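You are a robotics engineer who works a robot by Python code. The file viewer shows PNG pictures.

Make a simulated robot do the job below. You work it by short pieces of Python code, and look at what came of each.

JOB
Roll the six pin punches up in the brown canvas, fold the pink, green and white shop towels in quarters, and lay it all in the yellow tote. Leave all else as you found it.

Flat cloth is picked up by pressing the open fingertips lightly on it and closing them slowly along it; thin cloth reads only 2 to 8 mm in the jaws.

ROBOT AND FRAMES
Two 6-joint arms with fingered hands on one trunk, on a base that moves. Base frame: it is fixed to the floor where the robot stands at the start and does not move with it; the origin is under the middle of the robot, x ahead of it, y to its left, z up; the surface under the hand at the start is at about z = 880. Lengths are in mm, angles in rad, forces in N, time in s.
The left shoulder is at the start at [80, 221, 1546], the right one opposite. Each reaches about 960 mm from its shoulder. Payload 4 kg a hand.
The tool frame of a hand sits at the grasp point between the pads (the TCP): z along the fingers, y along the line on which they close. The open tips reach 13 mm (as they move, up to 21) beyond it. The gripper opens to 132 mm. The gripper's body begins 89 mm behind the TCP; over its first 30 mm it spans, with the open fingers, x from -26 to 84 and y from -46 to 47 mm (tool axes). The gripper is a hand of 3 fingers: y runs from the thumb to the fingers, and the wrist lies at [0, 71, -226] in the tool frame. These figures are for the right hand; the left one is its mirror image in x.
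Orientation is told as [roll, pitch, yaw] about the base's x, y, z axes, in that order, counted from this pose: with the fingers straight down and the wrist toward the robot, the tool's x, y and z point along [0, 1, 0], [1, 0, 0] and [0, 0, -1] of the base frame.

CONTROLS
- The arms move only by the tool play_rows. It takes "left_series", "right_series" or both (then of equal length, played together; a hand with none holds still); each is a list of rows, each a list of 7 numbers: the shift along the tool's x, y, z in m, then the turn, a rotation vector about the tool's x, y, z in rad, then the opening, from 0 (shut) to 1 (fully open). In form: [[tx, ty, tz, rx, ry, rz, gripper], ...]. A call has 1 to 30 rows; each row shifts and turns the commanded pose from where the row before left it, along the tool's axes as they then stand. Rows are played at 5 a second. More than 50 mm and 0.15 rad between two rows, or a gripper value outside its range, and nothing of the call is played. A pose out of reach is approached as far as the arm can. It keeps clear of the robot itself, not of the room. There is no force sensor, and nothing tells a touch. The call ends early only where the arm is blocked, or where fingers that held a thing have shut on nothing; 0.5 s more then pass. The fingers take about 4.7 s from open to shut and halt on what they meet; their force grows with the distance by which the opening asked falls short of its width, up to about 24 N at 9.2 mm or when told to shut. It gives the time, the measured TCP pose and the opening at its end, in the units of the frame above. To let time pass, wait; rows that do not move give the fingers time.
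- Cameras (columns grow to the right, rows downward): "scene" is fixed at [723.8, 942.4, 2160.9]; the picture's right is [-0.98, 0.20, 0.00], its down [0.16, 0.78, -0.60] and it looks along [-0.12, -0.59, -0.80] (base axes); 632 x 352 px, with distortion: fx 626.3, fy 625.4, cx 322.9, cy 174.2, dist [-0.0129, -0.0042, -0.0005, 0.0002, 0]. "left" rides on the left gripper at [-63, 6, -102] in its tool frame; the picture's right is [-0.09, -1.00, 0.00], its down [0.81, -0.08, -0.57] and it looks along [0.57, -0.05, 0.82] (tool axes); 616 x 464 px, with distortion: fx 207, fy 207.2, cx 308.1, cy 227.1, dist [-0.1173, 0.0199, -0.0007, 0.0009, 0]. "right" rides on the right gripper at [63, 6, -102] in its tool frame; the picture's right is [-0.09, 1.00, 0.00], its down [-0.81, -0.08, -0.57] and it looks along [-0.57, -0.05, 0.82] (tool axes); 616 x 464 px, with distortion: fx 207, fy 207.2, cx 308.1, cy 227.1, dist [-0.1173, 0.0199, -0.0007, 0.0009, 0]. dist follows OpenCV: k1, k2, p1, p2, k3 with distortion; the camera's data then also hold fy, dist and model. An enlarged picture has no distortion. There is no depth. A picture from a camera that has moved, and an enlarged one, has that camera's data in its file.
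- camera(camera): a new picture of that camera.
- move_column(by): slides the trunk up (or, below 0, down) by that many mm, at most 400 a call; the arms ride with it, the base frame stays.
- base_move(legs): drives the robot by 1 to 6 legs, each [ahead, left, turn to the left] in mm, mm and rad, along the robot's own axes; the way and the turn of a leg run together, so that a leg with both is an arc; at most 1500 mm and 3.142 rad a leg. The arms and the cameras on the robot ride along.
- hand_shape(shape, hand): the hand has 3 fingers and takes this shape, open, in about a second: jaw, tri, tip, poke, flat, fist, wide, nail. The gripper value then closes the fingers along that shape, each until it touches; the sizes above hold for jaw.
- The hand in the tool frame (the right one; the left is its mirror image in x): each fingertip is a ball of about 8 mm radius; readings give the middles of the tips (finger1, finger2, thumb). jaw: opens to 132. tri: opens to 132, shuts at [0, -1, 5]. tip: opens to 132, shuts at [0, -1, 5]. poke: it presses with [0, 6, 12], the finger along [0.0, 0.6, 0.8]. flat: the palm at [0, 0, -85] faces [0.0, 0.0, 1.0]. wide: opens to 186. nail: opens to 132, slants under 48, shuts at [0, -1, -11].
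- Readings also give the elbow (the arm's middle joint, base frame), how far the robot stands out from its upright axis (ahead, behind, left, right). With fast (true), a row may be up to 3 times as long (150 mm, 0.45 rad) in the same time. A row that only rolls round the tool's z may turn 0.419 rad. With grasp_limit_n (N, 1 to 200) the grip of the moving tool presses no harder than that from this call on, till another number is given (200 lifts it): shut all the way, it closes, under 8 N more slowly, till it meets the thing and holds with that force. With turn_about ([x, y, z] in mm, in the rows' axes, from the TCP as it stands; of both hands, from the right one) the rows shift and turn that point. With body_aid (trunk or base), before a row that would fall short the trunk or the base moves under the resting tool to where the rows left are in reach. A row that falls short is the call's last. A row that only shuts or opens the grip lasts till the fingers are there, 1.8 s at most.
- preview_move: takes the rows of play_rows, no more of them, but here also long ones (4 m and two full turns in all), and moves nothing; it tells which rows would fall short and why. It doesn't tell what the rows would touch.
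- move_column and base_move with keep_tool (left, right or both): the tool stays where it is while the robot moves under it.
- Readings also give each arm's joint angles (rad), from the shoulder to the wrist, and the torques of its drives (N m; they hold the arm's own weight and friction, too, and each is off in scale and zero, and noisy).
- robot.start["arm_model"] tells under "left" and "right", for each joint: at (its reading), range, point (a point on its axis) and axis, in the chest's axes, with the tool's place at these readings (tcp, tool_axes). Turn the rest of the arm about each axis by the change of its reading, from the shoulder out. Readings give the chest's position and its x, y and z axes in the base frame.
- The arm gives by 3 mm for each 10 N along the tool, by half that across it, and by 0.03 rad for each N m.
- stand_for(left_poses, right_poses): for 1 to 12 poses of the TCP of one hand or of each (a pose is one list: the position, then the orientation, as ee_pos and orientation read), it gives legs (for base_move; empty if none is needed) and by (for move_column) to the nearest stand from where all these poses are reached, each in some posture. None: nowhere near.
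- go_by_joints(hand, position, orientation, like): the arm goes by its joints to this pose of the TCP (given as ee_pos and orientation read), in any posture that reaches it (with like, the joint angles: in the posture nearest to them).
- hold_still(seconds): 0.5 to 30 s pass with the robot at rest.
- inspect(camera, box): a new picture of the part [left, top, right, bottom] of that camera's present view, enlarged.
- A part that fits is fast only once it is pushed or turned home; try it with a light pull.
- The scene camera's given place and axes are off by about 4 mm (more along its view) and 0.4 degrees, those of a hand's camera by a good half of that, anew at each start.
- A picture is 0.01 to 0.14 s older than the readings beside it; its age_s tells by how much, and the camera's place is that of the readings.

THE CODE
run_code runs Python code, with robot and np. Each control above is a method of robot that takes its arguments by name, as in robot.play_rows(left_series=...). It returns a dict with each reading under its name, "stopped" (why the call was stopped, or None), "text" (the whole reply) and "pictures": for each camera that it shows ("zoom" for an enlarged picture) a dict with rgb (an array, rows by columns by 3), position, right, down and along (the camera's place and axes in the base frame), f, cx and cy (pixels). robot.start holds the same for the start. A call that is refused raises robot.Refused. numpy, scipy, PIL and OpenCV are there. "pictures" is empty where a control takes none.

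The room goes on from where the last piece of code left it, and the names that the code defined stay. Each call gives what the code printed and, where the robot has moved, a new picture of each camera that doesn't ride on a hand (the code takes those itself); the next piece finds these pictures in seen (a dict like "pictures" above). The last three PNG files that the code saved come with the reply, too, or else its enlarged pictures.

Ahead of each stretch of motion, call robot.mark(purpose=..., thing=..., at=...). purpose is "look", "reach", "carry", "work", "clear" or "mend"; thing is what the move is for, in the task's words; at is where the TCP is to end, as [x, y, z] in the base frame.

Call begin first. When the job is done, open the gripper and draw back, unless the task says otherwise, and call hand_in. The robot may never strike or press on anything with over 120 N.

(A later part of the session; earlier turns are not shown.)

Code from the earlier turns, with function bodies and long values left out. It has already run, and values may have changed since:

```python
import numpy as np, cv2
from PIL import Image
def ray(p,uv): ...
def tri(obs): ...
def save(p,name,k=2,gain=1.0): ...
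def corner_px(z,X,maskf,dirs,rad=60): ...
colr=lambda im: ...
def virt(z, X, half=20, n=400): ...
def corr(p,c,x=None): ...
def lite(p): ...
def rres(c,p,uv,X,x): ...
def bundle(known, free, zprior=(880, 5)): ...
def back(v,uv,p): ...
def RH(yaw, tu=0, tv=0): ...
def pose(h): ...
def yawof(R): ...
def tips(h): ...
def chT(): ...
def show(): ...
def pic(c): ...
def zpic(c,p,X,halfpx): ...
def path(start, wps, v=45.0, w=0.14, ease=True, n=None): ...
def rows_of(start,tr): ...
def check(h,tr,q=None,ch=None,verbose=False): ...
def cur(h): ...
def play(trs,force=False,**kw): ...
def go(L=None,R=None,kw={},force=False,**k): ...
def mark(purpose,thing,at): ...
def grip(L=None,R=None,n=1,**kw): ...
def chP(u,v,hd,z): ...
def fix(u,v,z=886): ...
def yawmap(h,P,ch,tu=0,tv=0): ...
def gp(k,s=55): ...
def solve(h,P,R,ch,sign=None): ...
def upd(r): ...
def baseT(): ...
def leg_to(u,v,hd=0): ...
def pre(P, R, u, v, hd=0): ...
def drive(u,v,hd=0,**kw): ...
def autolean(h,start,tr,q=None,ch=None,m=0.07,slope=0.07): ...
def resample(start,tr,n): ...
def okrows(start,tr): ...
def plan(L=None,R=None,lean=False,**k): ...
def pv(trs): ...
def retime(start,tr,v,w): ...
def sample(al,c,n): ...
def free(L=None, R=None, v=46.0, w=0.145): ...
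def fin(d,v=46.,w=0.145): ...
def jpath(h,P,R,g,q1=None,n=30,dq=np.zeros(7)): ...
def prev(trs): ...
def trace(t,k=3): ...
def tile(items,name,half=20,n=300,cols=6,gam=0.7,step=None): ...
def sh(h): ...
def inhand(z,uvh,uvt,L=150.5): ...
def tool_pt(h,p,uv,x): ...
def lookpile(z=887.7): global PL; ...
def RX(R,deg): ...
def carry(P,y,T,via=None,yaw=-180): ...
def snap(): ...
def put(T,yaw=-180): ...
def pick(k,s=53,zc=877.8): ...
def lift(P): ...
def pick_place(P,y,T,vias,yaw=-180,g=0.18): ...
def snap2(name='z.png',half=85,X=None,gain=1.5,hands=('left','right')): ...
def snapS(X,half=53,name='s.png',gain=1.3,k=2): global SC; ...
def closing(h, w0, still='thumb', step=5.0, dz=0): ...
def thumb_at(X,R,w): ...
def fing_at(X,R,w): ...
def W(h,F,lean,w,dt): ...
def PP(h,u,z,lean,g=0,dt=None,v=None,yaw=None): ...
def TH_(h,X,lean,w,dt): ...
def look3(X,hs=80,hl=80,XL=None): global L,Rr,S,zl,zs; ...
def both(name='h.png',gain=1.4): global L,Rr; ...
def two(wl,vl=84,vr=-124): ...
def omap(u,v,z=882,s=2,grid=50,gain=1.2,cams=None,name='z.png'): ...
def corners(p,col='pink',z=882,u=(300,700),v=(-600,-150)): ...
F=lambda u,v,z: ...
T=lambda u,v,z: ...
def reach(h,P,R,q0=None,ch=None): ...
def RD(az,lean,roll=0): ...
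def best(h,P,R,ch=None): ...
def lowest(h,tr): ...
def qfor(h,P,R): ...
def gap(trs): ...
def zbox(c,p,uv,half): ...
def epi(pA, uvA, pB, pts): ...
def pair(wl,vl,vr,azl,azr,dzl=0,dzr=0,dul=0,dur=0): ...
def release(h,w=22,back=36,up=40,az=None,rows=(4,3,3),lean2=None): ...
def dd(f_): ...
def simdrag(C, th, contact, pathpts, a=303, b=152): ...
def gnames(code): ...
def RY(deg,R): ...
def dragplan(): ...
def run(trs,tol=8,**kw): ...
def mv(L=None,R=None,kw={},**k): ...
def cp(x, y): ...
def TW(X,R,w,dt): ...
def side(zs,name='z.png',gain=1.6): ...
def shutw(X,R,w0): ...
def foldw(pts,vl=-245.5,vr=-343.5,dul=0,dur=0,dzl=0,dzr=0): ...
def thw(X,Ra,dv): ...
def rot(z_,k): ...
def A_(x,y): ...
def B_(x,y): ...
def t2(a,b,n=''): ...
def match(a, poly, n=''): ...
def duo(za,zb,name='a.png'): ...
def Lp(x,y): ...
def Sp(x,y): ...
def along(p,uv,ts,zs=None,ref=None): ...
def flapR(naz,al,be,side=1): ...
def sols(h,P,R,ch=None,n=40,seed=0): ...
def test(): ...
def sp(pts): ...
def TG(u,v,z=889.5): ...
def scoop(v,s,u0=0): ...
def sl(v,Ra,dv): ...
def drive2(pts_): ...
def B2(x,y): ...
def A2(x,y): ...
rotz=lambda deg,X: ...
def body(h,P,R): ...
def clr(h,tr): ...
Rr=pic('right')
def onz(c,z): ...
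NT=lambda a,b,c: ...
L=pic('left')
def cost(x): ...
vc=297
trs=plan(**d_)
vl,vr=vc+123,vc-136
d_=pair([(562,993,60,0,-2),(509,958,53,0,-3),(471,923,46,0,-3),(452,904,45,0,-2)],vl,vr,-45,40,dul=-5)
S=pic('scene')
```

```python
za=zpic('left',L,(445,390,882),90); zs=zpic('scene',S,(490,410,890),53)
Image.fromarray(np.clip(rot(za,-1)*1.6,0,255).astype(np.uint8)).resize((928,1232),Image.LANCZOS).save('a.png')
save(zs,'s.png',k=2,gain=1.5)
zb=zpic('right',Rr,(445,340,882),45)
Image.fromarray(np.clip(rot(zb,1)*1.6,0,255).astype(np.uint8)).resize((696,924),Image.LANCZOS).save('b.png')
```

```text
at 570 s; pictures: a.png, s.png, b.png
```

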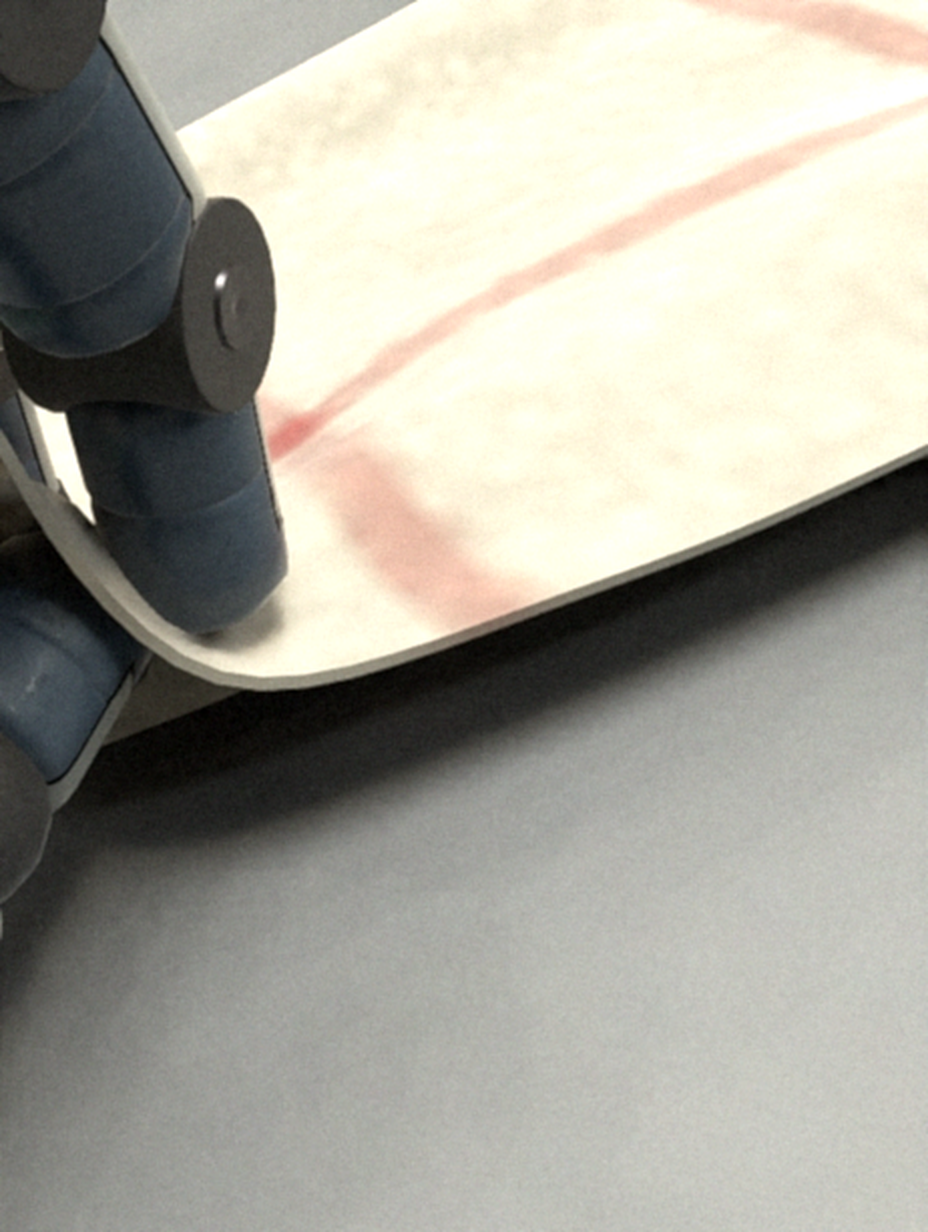

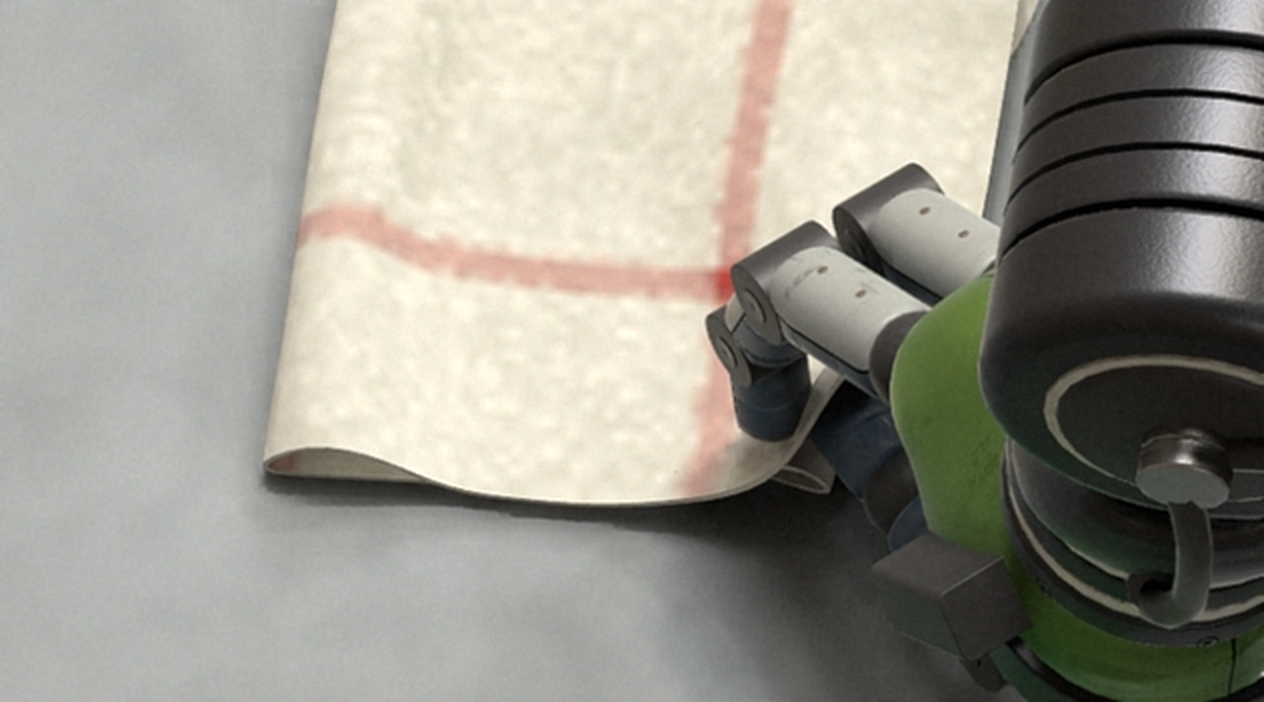

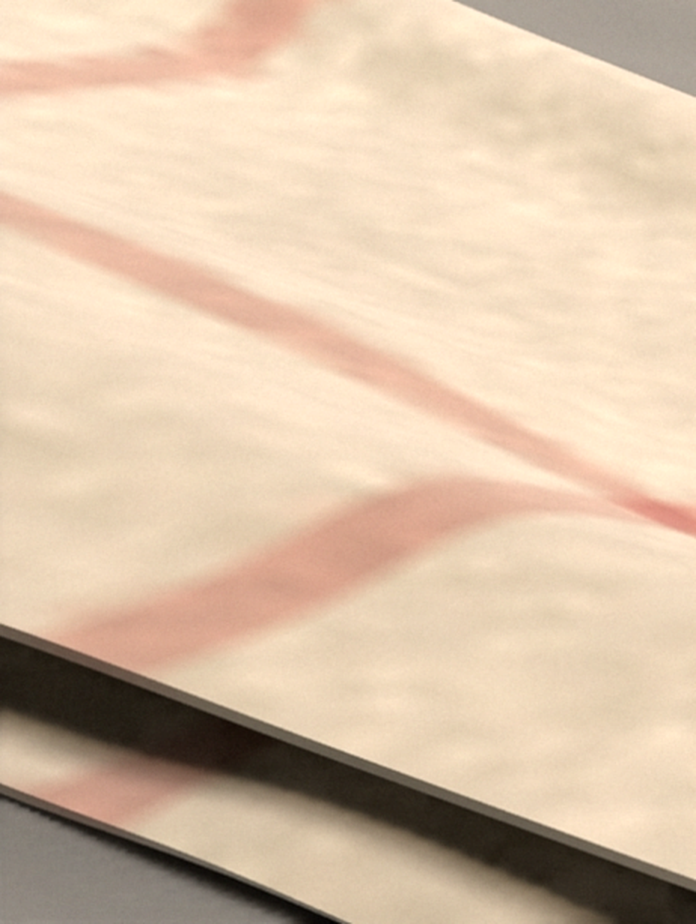

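```python
vl,vr=vc+127,vc-132
d_=pair([(470,980,54,0,-3),(450,1100,72,0,-4),(380,1178,86,0,-3.5),(275,1172,88,0,-4),(262,1135,86,0,-2.5)],vl,vr,-45,40,dzl=-4)
trs=plan(**d_); print([check(h_,trs[h_]) for h_ in trs])
mark('mend','white shop towel',(262,vr,1135))
run(trs); upd(robot.hold_still(seconds=0.6)); show()
both(gain=1.1); snapS((300,300,930),half=110,gain=1.3)
```

```text
[{'err': np.float64(0.0), 'jump': np.float64(0.1), 'margin': np.float64(0.31), 'q': array([ 0.49, -0.52,  0.  ,  2.19,  0.77, -1.43, -1.29])}, {'err': np.float64(0.0), 'jump': np.float64(0.1), 'margin': np.float64(0.25), 'q': array([ 0.16, -0.61,  0.  ,  2.25,  0.64, -1.13, -0.99])}]
left hand would fall short: row 14, 15, 16, 17 (row 14: the arm would meet the robot's body; short by 12.0 mm and 0.0 rad; no clear posture reaches the last pose from here; it does with the base 71.0 mm ahead and 71.0 to the left; it does with the tool turned by [0.175, 0.052, 0.192] rad about the base axes; with body_aid the robot looks for a place from which the rows are in reach)
left fingertips at the last pose, as now bent (base frame): [[396.0, 284.0, 1136.0], [418.0, 293.0, 1137.0], [405.
Traceback (most recent call last):
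  File "code238", line 5, in <module>
    run(trs); upd(robot.hold_still(seconds=0.6)); show()
    ~~~^^^^^
  File "code160", line 2, in run
    if not prev(trs): raise RuntimeError('preview failed')
                      ^^^^^^^^^^^^^^^^^^^^^^^^^^^^^^^^^^^^
RuntimeError: preview failed
at 570 s; pictures: scene
```

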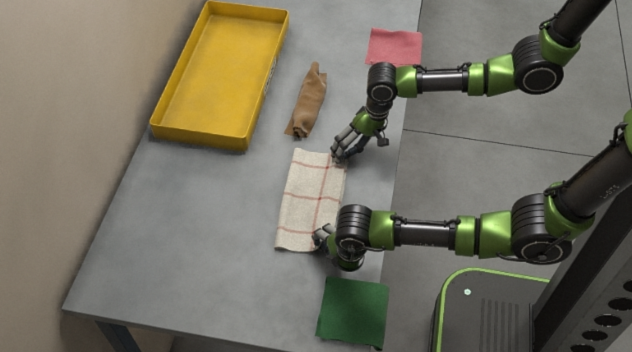

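```python
def pair2(pts,half=129.5,dzl=-4):
    return dict(L=[((u,v+half,z+dzl),RD(-az-3,l),0,dt) for u,v,z,l,az,dt in pts],R=[((u,v-half,z),RD(az-2,l),0,dt) for u,v,z,l,az,dt in pts])
for u_,az_,l_ in ((275,30,82),(275,22,80),(285,30,80),(285,22,76)):
    d_=pair2([(470,292,980,54,42,-3),(450,285,1100,72,38,-4),(380,278,1178,86,33,-3.5),(u_+12,272,1172,l_+4,az_,-4),(u_,272,1135,l_,az_,-2.5)])
    trs=plan(**d_); print(u_,az_,l_,[check(h_,trs[h_])['margin'] for h_ in trs])
    if prev(trs): break
print(u_,az_,l_)
```

```text
275 30 82 [np.float64(0.23), np.float64(0.21)]
275 30 82
at 570 s; pictures: scene
```

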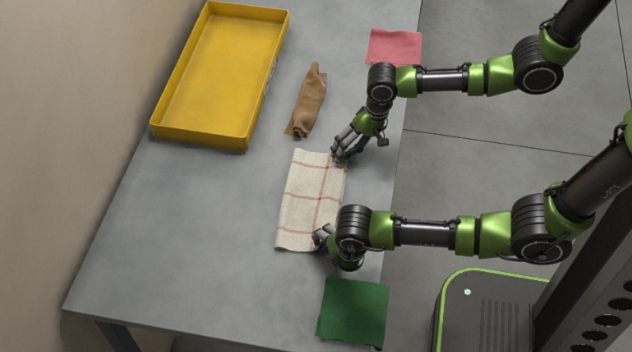

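```python
for u_,az_,l_ in ((258,26,80),(266,28,82),(275,30,82)):
    d_=pair2([(470,292,980,54,42,-3),(450,285,1100,72,38,-4),(380,278,1178,86,33,-3.5),(u_+10,272,1172,l_+4,az_,-4),(u_,272,1135,l_,az_,-2.5)])
    trs=plan(**d_)
    if prev(trs): break
print(u_)
mark('mend','white shop towel',trs['right'][-1][0])
run(trs); upd(robot.hold_still(seconds=0.6)); show()
both(gain=1.1); snapS((300,300,930),half=110,gain=1.3)
```

```text
258
left [ 258.2  401.1 1131.4] yaw -29.5 z [ 0.86 -0.48 -0.17] w 5.1 q [ 0.09 -0.68  0.    2.33  0.42 -1.08 -0.68]
right [ 257.4  142.  1135.1] yaw 25.2 z [ 0.9   0.4  -0.17] w 0.0 q [-0.05 -0.71  0.    2.35  0.28 -1.   -0.45]
t 574.2 base [-145.  272.] -0.003 chest z 1566.1 stopped None
at 575 s; pictures: scene, h.png, s.png
```

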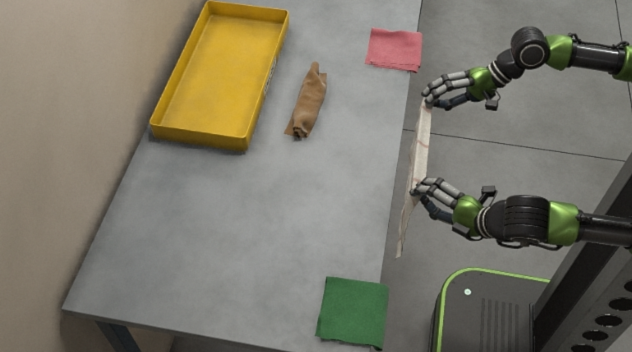

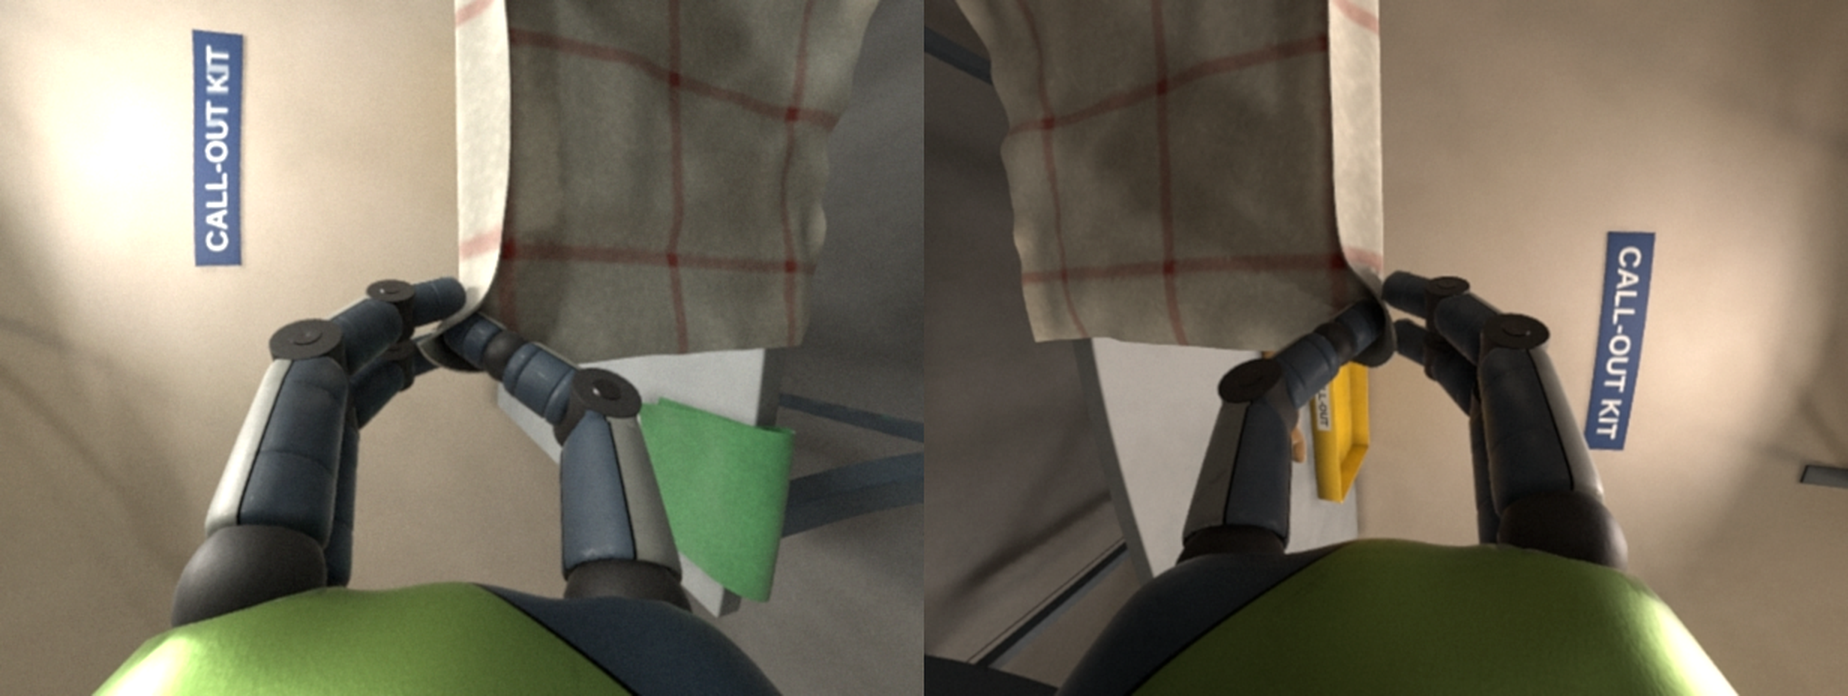

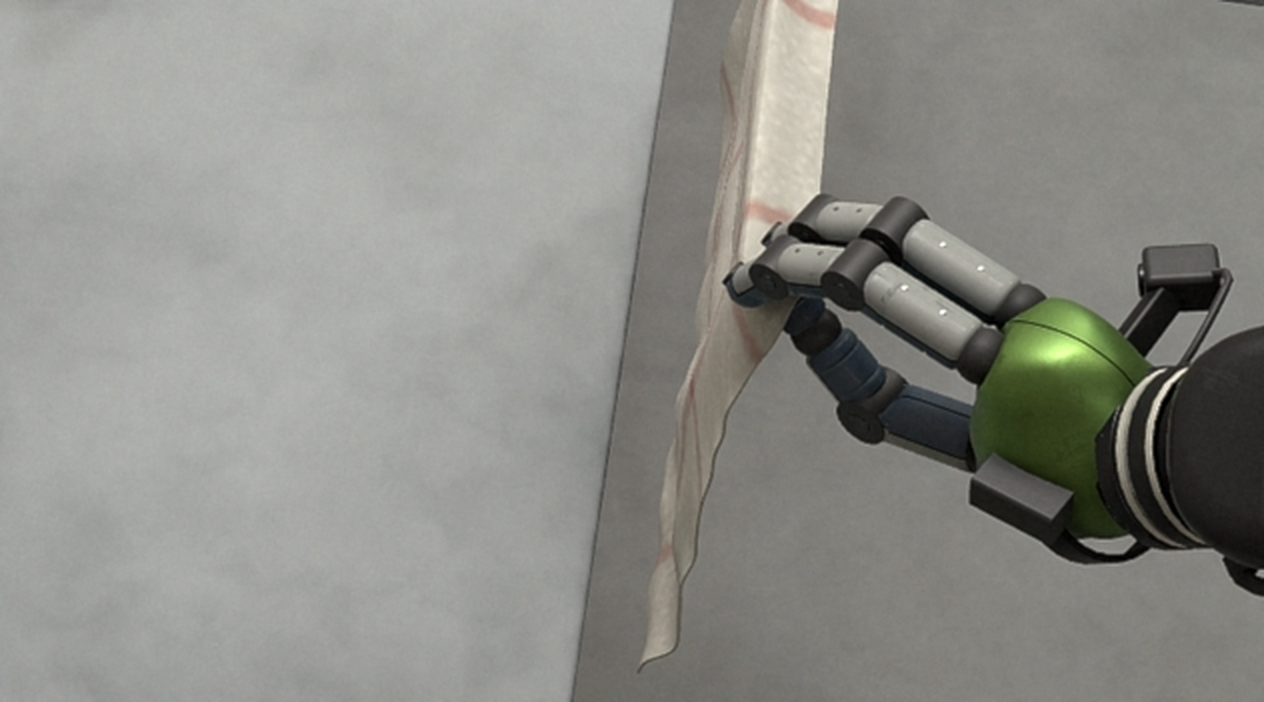

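```python
d_=pair2([(278,274,1108,78,28,-2),(400,288,1095,74,33,-4),(540,296,1052,68,38,-4.5),(636,296,1008,64,40,-3.5),(612,296,996,63,40,-2)])
trs=plan(**d_); print([check(h_,trs[h_]) for h_ in trs])
mark('work','white shop towel',trs['right'][-1][0])
run(trs); show()
both(gain=1.1); S=pic('scene'); omap((360,700),(90,500),cams=[L,Rr,S],s=1.5,gain=1.1)
```

```text
[{'err': np.float64(0.0), 'jump': np.float64(0.26), 'margin': np.float64(0.3), 'q': array([ 0.09,  0.56,  0.  ,  0.78,  0.33, -1.1 , -0.96])}, {'err': np.float64(0.0), 'jump': np.float64(0.23), 'margin': np.float64(0.27), 'q': array([-0.03,  0.51,  0.  ,  0.88,  0.27, -1.08, -0.73])}]
left [613.  426.  991.4] yaw -42.7 z [ 0.65 -0.61 -0.46] w 5.0 q [ 0.09  0.53  0.    0.85  0.33 -1.12 -0.94]
right [613.2 165.6 995.6] yaw 37.9 z [ 0.7   0.55 -0.45] w 0.0 q [-0.02  0.48  0.    0.94  0.27 -1.1  -0.72]
t 579.4 base [-145.  272.] -0.003 chest z 1566.1 stopped None
at 581 s; pictures: scene, h.png, _o.png, z.png
```

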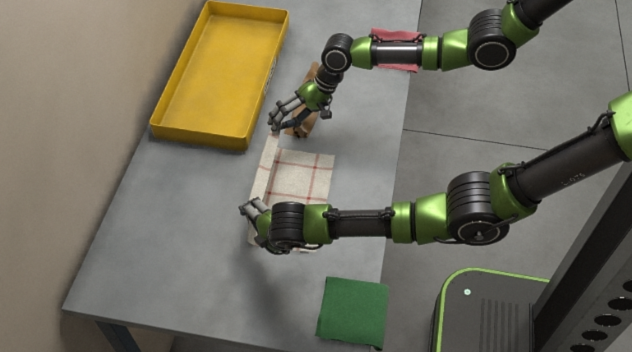

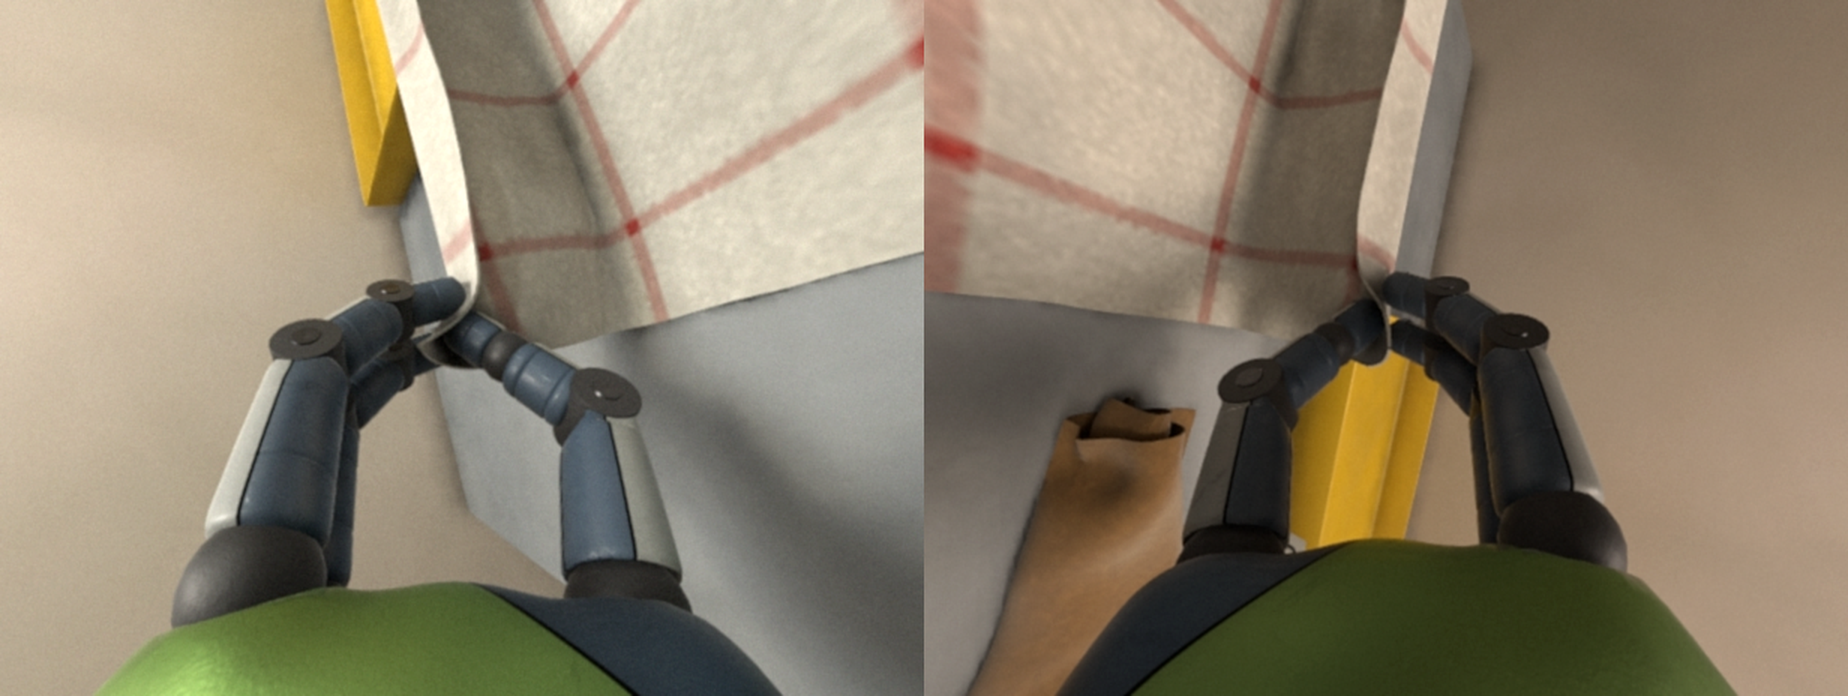

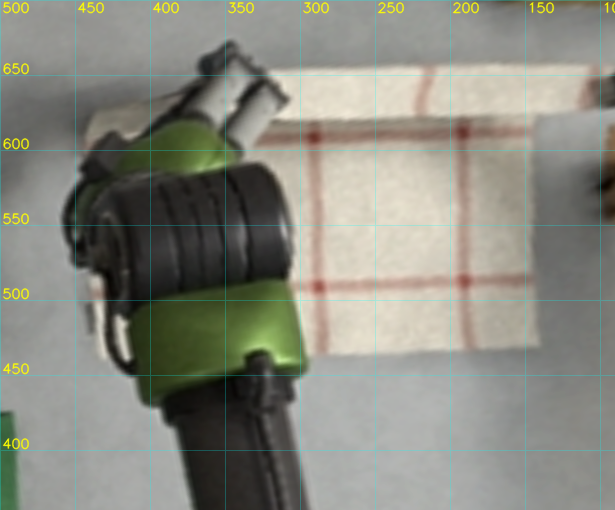

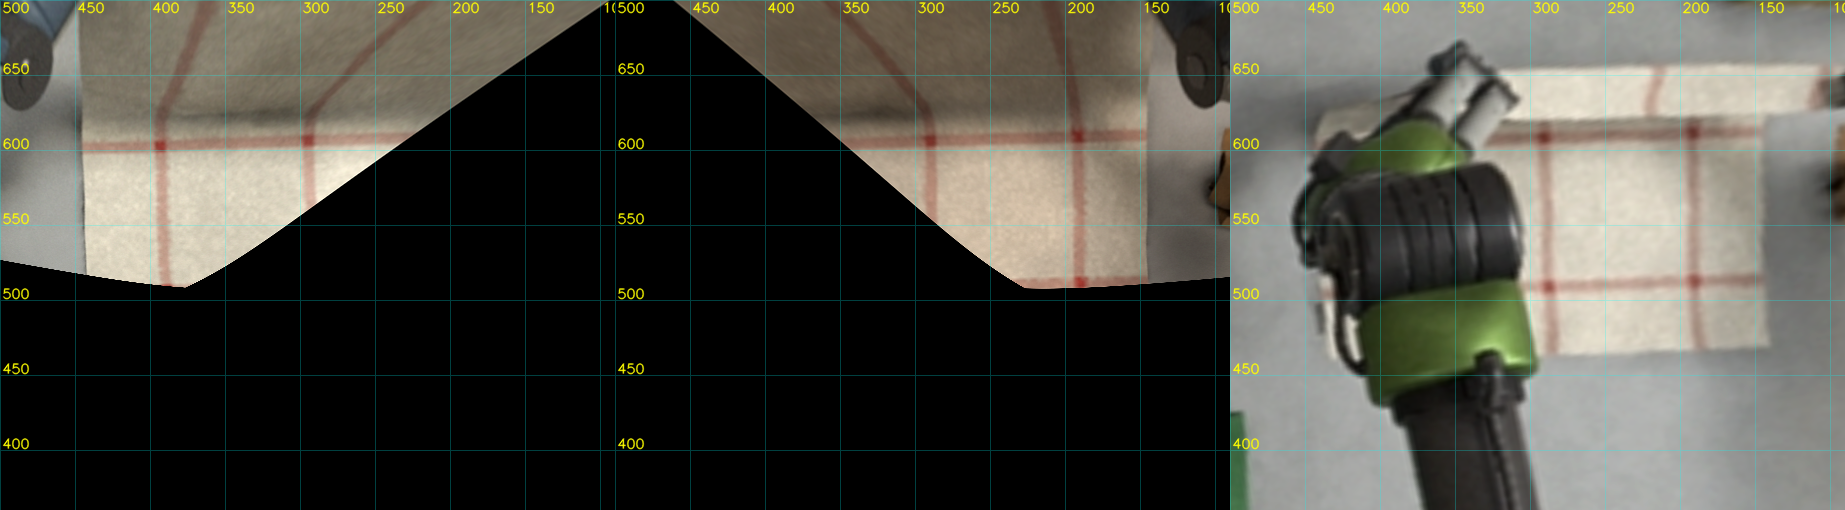

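```python
vl,vr=297+123,297-136
d_=pair([(592,990,60,0,-1.5),(544,958,53,0,-3),(506,923,46,0,-3),(487,904,45,0,-2)],vl,vr,-43,38,dul=-6)
mark('work','white shop towel',(487,vr,904))
mv(**d_); show()
both(gain=1.1); S=pic('scene'); omap((400,680),(100,480),cams=[L,Rr,S],s=1.6,gain=1.1)
zs=zpic('scene',S,(520,410,890),53); save(zs,'s.png',k=2,gain=1.4)
```

```text
left [482.4 419.7 903.3] yaw -42.7 z [ 0.52 -0.48 -0.7 ] w 4.8 q [ 0.01  0.26  0.    1.13  0.07 -1.32 -0.77]
right [488.3 160.8 903.4] yaw 38.2 z [ 0.56  0.44 -0.7 ] w 0.0 q [-0.1   0.26  0.    1.12  0.05 -1.31 -0.58]
t 583.4 base [-145.  272.] -0.003 chest z 1566.1 stopped None
at 585 s; pictures: scene, _o.png, z.png, s.png
```

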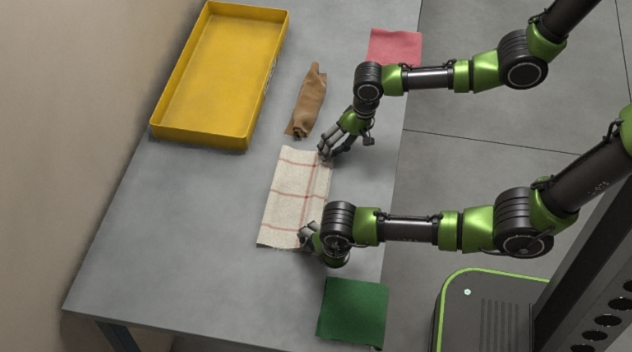

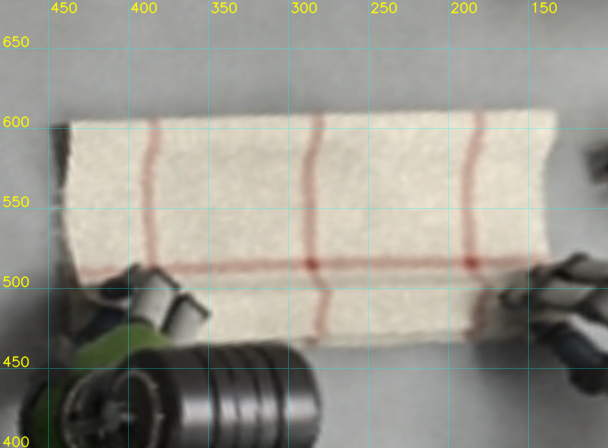

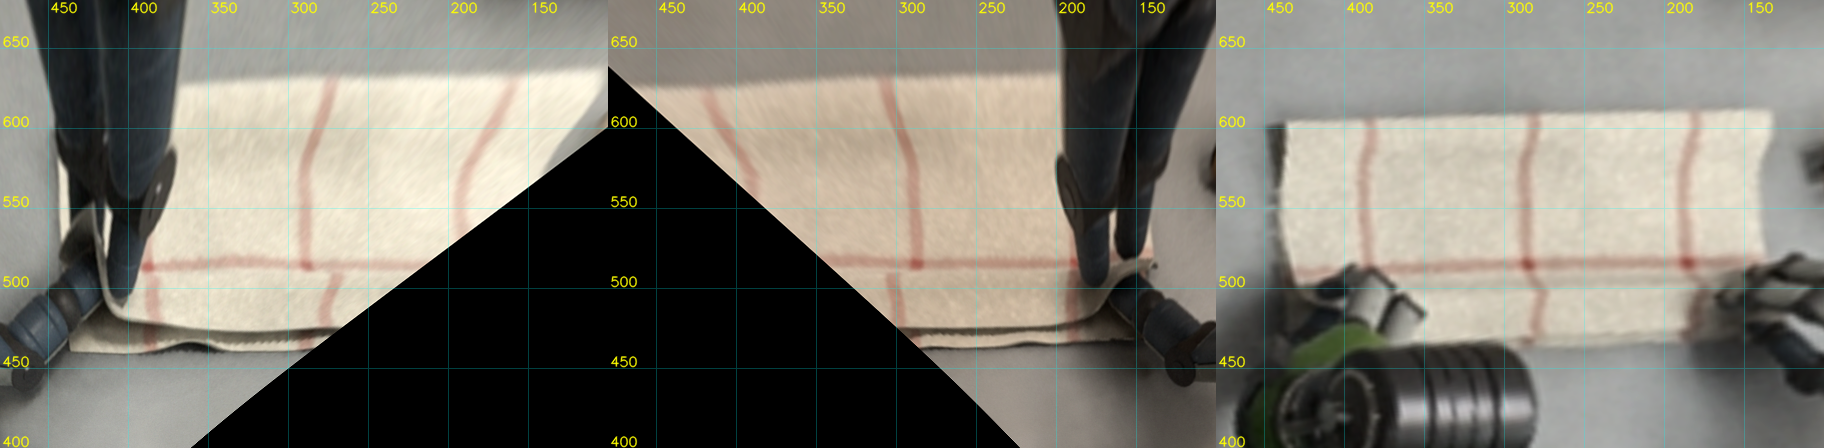

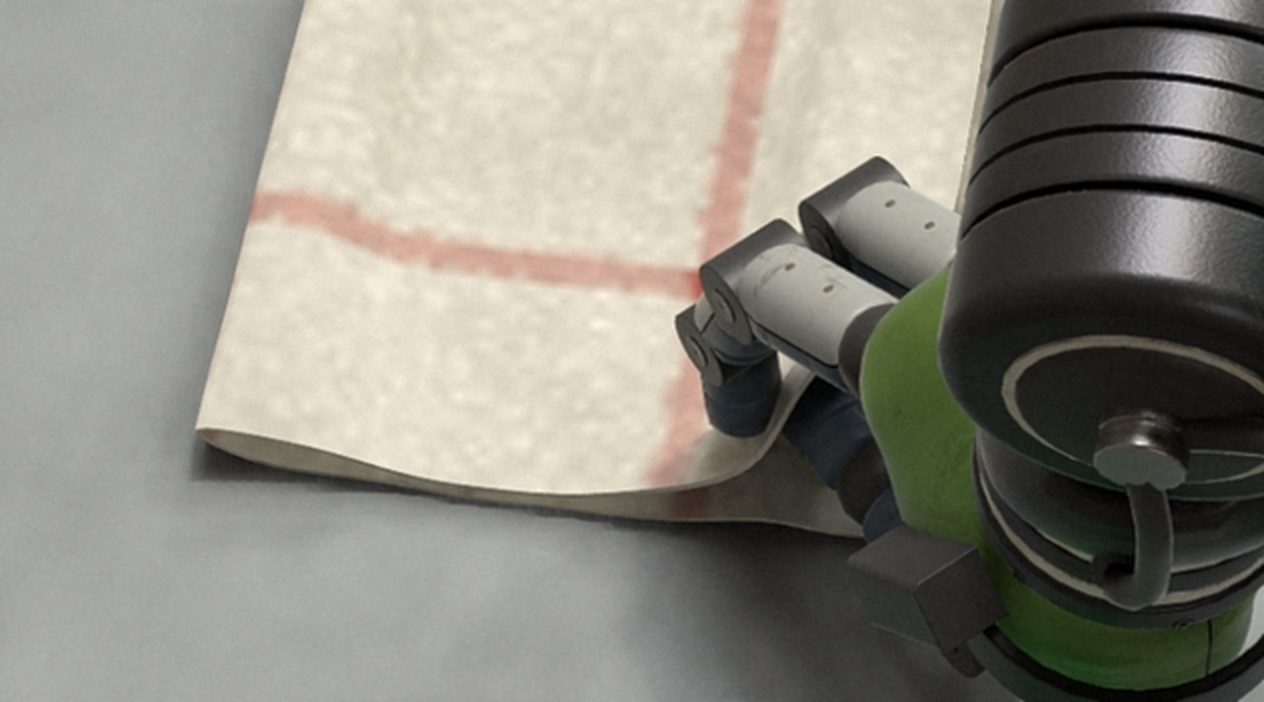

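```python
import inspect as _i
show()
```

```text
left [482.4 419.7 903.3] yaw -42.7 z [ 0.52 -0.48 -0.7 ] w 4.8 q [ 0.01  0.26  0.    1.13  0.07 -1.32 -0.77]
right [488.3 160.8 903.4] yaw 38.2 z [ 0.56  0.44 -0.7 ] w 0.0 q [-0.1   0.26  0.    1.12  0.05 -1.31 -0.58]
t 583.4 base [-145.  272.] -0.003 chest z 1566.1 stopped None
at 585 s; pictures: none, as the robot has not moved
```

```python
mark('clear','white shop towel',(450,290,945))
r=mv(L=release('left'),R=release('right'))
show()
both('a.png')
snapS((500,292,882),230)
```

```text
left [454.2 446.3 951.3] yaw -42.6 z [ 0.52 -0.48 -0.71] w 49.0 q [ 0.07  0.15  0.    1.42  0.07 -1.51 -0.82]
right [458.5 136.9 951.5] yaw 38.1 z [ 0.56  0.43 -0.7 ] w 49.9 q [-0.05  0.14  0.    1.43  0.05 -1.49 -0.62]
t 588.2 base [-145.  272.] -0.003 chest z 1566.1 stopped None
at 588 s; pictures: scene, a.png, s.png
```

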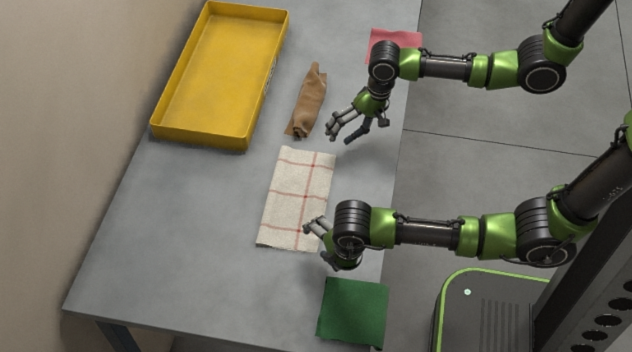

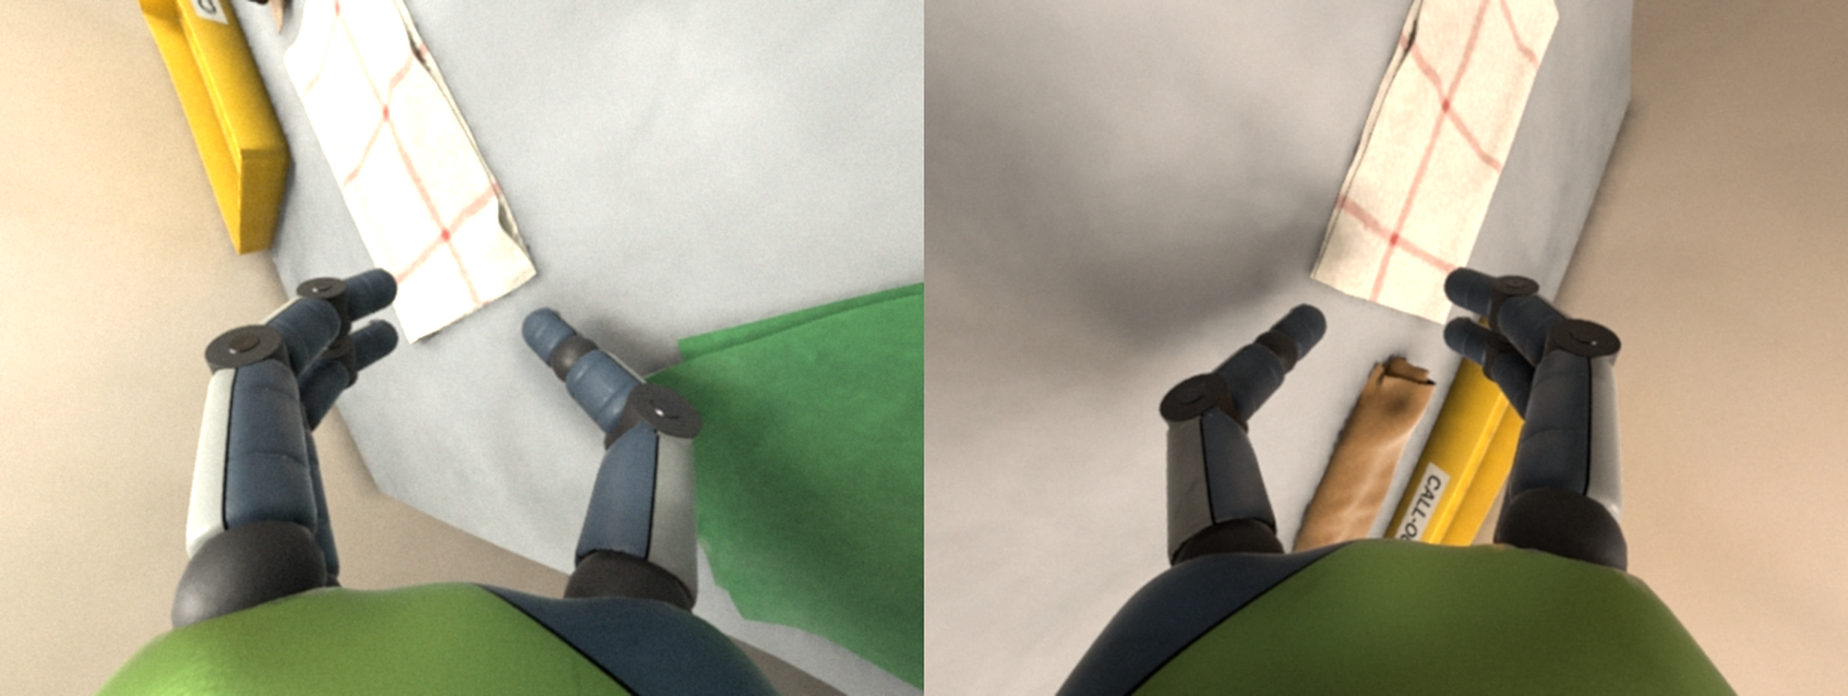

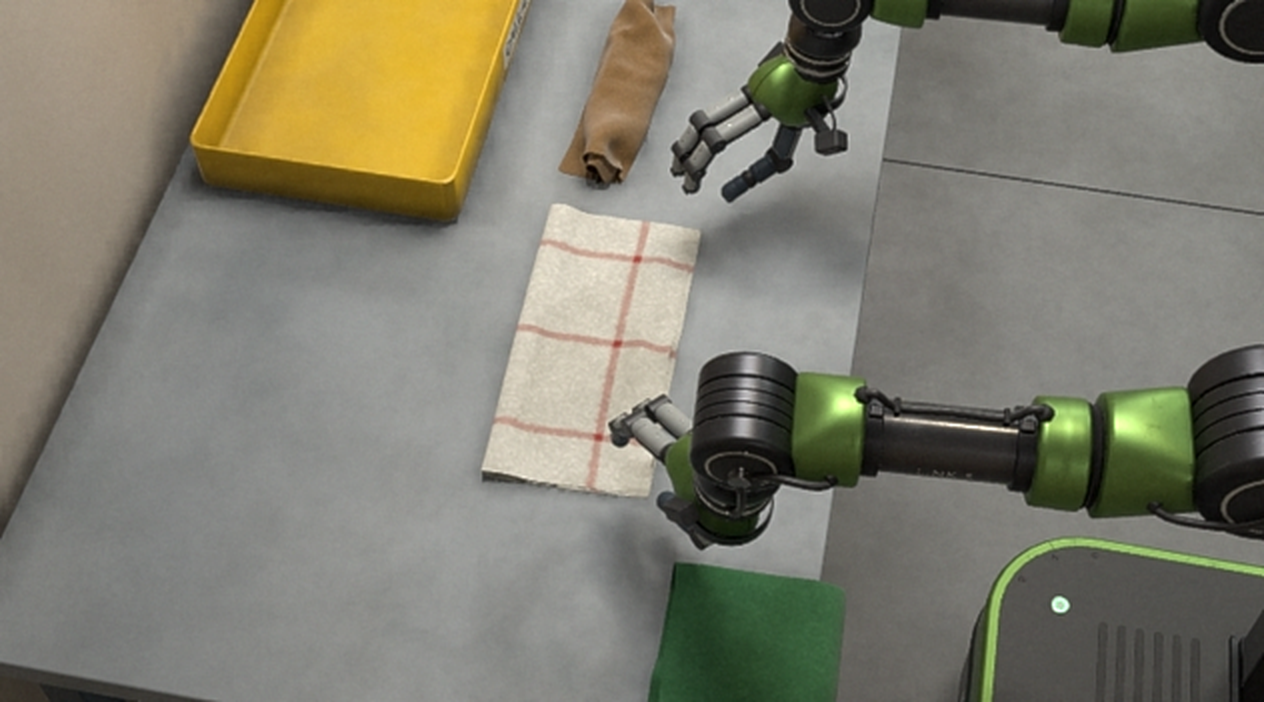

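```python
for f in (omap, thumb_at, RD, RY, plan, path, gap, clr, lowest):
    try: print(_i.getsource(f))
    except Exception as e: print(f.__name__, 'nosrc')
S=pic('scene')
omap((260,720),(60,680),cams=[S,L,Rr],s=1.0)
```

```text
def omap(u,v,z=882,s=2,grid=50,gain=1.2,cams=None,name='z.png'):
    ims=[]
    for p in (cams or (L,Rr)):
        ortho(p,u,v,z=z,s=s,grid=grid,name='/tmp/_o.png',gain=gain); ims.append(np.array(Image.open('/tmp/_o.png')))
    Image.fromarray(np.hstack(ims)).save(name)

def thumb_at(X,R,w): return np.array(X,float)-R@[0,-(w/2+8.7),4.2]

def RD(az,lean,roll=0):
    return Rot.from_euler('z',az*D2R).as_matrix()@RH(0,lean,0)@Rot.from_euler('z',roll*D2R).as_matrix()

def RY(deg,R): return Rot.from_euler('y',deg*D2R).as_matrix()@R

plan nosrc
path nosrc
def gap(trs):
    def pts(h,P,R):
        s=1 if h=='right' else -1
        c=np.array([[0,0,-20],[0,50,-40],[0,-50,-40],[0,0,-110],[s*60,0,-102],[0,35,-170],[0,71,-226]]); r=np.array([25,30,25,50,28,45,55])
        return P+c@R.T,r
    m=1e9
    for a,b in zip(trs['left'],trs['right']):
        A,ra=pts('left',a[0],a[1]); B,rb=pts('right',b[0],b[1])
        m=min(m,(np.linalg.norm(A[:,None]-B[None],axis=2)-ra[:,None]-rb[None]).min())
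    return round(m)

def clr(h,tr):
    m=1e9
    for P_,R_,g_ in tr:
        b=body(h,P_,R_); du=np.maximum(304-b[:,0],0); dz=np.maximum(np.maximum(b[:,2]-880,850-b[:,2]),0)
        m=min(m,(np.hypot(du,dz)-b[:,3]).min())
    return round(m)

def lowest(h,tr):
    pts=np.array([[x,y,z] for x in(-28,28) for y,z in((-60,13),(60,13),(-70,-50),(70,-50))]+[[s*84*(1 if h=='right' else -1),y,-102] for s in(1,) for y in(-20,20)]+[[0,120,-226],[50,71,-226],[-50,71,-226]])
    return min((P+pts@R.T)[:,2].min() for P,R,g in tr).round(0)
at 588 s; pictures: _o.png, z.png
```

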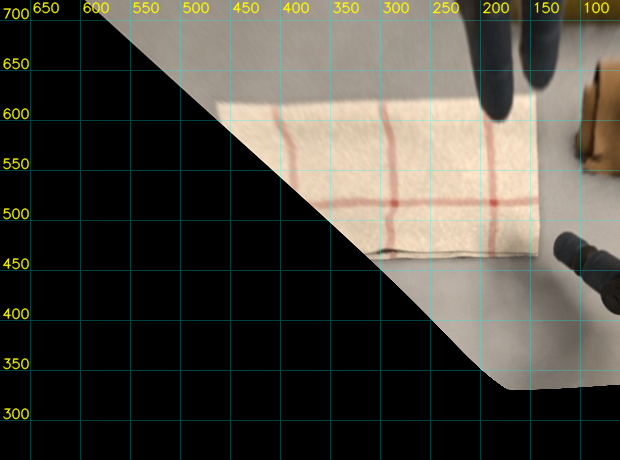

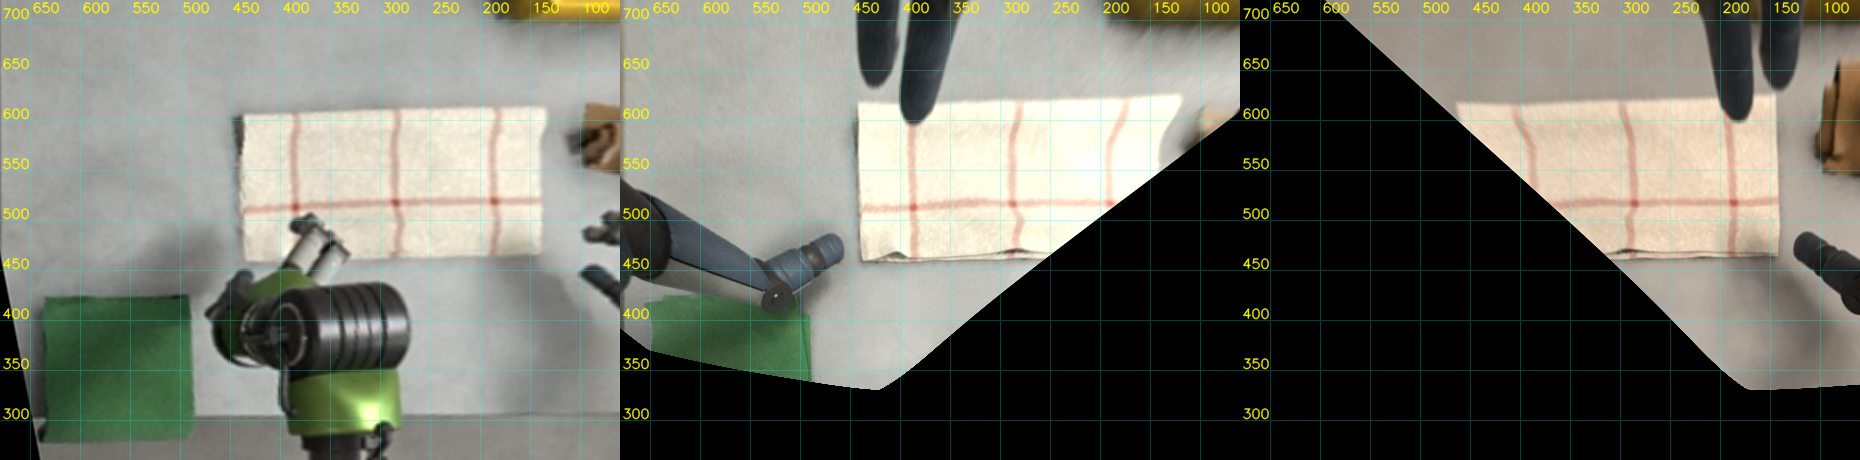

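```python
def turnplan(steps,d0=195,z=889.5):
    Lw=[];Rw=[]
    for th,B,azl,ll,azr,lr,ex,dt in steps:
        t=np.radians(th); ax=np.array([np.cos(t),np.sin(t)]); B=np.array(B,float); A=B-(d0+ex)*ax
        n=np.array([ax[1],-ax[0]])
        cs=[A-48*ax+75*n,A-48*ax-73*n,B+56*ax+75*n,B+56*ax-73*n]
        print(th,A.round(),B,np.round(cs).tolist())
        Lw.append(TW((*B,z),RD(azl,ll),84,dt)); Rw.append(TW((*A,z),RD(azr,lr),84,dt))
    return Lw,Rw
appL=[TW((520,395,925),RD(-35,40),76,-3),TW((535,385,903),RD(-30,38),84,-2),TW((535,385,889.5),RD(-30,38),84,-3)]
appR=[TW((520,180,925),RD(42,40),76,-3),TW((535,190,903),RD(45,38),84,-2),TW((535,190,889.5),RD(45,38),84,-3)]
steps=[(82,(535,381),-33,38,42,37,0.5,-3),(70,(533,365),-38,38,37,36,1,-3),(56,(529,343),-44,38,31,34,1.5,-3),(42,(524,322),-50,39,25,32,2,-3),(28,(521,306),-56,40,18,30,2,-3),(14,(520,297),-61,40,12,30,2.5,-3),(0,(520,294),-66,40,6,30,3,-4)]
Lw,Rw=turnplan(steps)
trs=plan(L=appL+Lw,R=appR+Rw)
print(len(trs['left']),gap(trs),prev(trs))
print([gap({h:[trs[h][i]] for h in trs}) for i in range(len(trs['left']))])
```

```text
82 [508. 187.] [535. 381.] [[575.0, 129.0], [429.0, 150.0], [617.0, 426.0], [471.0, 447.0]]
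70 [466. 181.] [533. 365.] [[520.0, 110.0], [381.0, 161.0], [623.0, 392.0], [484.0, 443.0]]
56 [419. 180.] [529. 343.] [[454.0, 98.0], [332.0, 181.0], [622.0, 347.0], [500.0, 430.0]]
42 [378. 190.] [524. 322.] [[392.0, 102.0], [293.0, 212.0], [616.0, 304.0], [517.0, 414.0]]
28 [347. 214.] [521. 306.] [[340.0, 125.0], [270.0, 255.0], [606.0, 266.0], [536.0, 397.0]]
14 [328. 249.] [520. 297.] [[300.0, 165.0], [264.0, 308.0], [592.0, 238.0], [557.0, 381.0]]
0 [322. 294.] [520. 294.] [[274.0, 219.0], [274.0, 367.0], [576.0, 219.0], [576.0, 367.0]]
32 12 True
[181, 134, 102, 85, 73, 72, 72, 72, 72, 72, 72, 73, 74, 72, 67, 62, 57, 52, 47, 43, 38, 35, 30, 26, 22, 19, 16, 15, 13, 12, 13, 13]
at 588 s; pictures: scene
```

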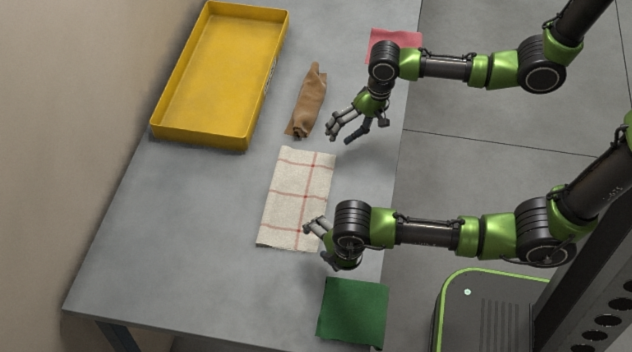

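```python
res=[]
for azl in (-45,-60,-75,-90):
  for ll in (30,35,40,45):
    for azr in (-10,5,20,35,50):
      for lr in (30,40,50):
        a=TW((520,294,889.5),RD(azl,ll),84,1); b=TW((322,294,889.5),RD(azr,lr),84,1)
        res.append((gap({'left':[a[:3]],'right':[b[:3]]}),azl,ll,azr,lr))
res.sort(reverse=True)
for x in res[:12]: print(x)
for x in res:
    if x[2]==35 and x[4]==40: print(x)
```

```text
(85, -45, 30, 50, 50)
(82, -45, 30, 50, 40)
(77, -45, 30, 35, 50)
(76, -45, 30, 50, 30)
(75, -45, 35, 50, 50)
(72, -45, 35, 50, 40)
(72, -60, 30, 50, 50)
(71, -45, 30, 20, 50)
(70, -45, 30, 35, 40)
(68, -45, 35, 35, 50)
(68, -60, 30, 50, 40)
(68, -60, 30, 50, 30)
(72, -45, 35, 50, 40)
(60, -45, 35, 35, 40)
(60, -60, 35, 50, 40)
(53, -75, 35, 50, 40)
(52, -90, 35, 50, 40)
(50, -45, 35, 20, 40)
(48, -60, 35, 35, 40)
(43, -45, 35, 5, 40)
(42, -75, 35, 35, 40)
(42, -90, 35, 35, 40)
(40, -45, 35, -10, 40)
(39, -60, 35, 20, 40)
(38, -90, 35, -10, 40)
(36, -90, 35, 20, 40)
(34, -75, 35, 20, 40)
(34, -90, 35, 5, 40)
(33, -60, 35, 5, 40)
(32, -60, 35, -10, 40)
(32, -75, 35, -10, 40)
(30, -75, 35, 5, 40)
at 588 s; pictures: none, as the robot has not moved
```

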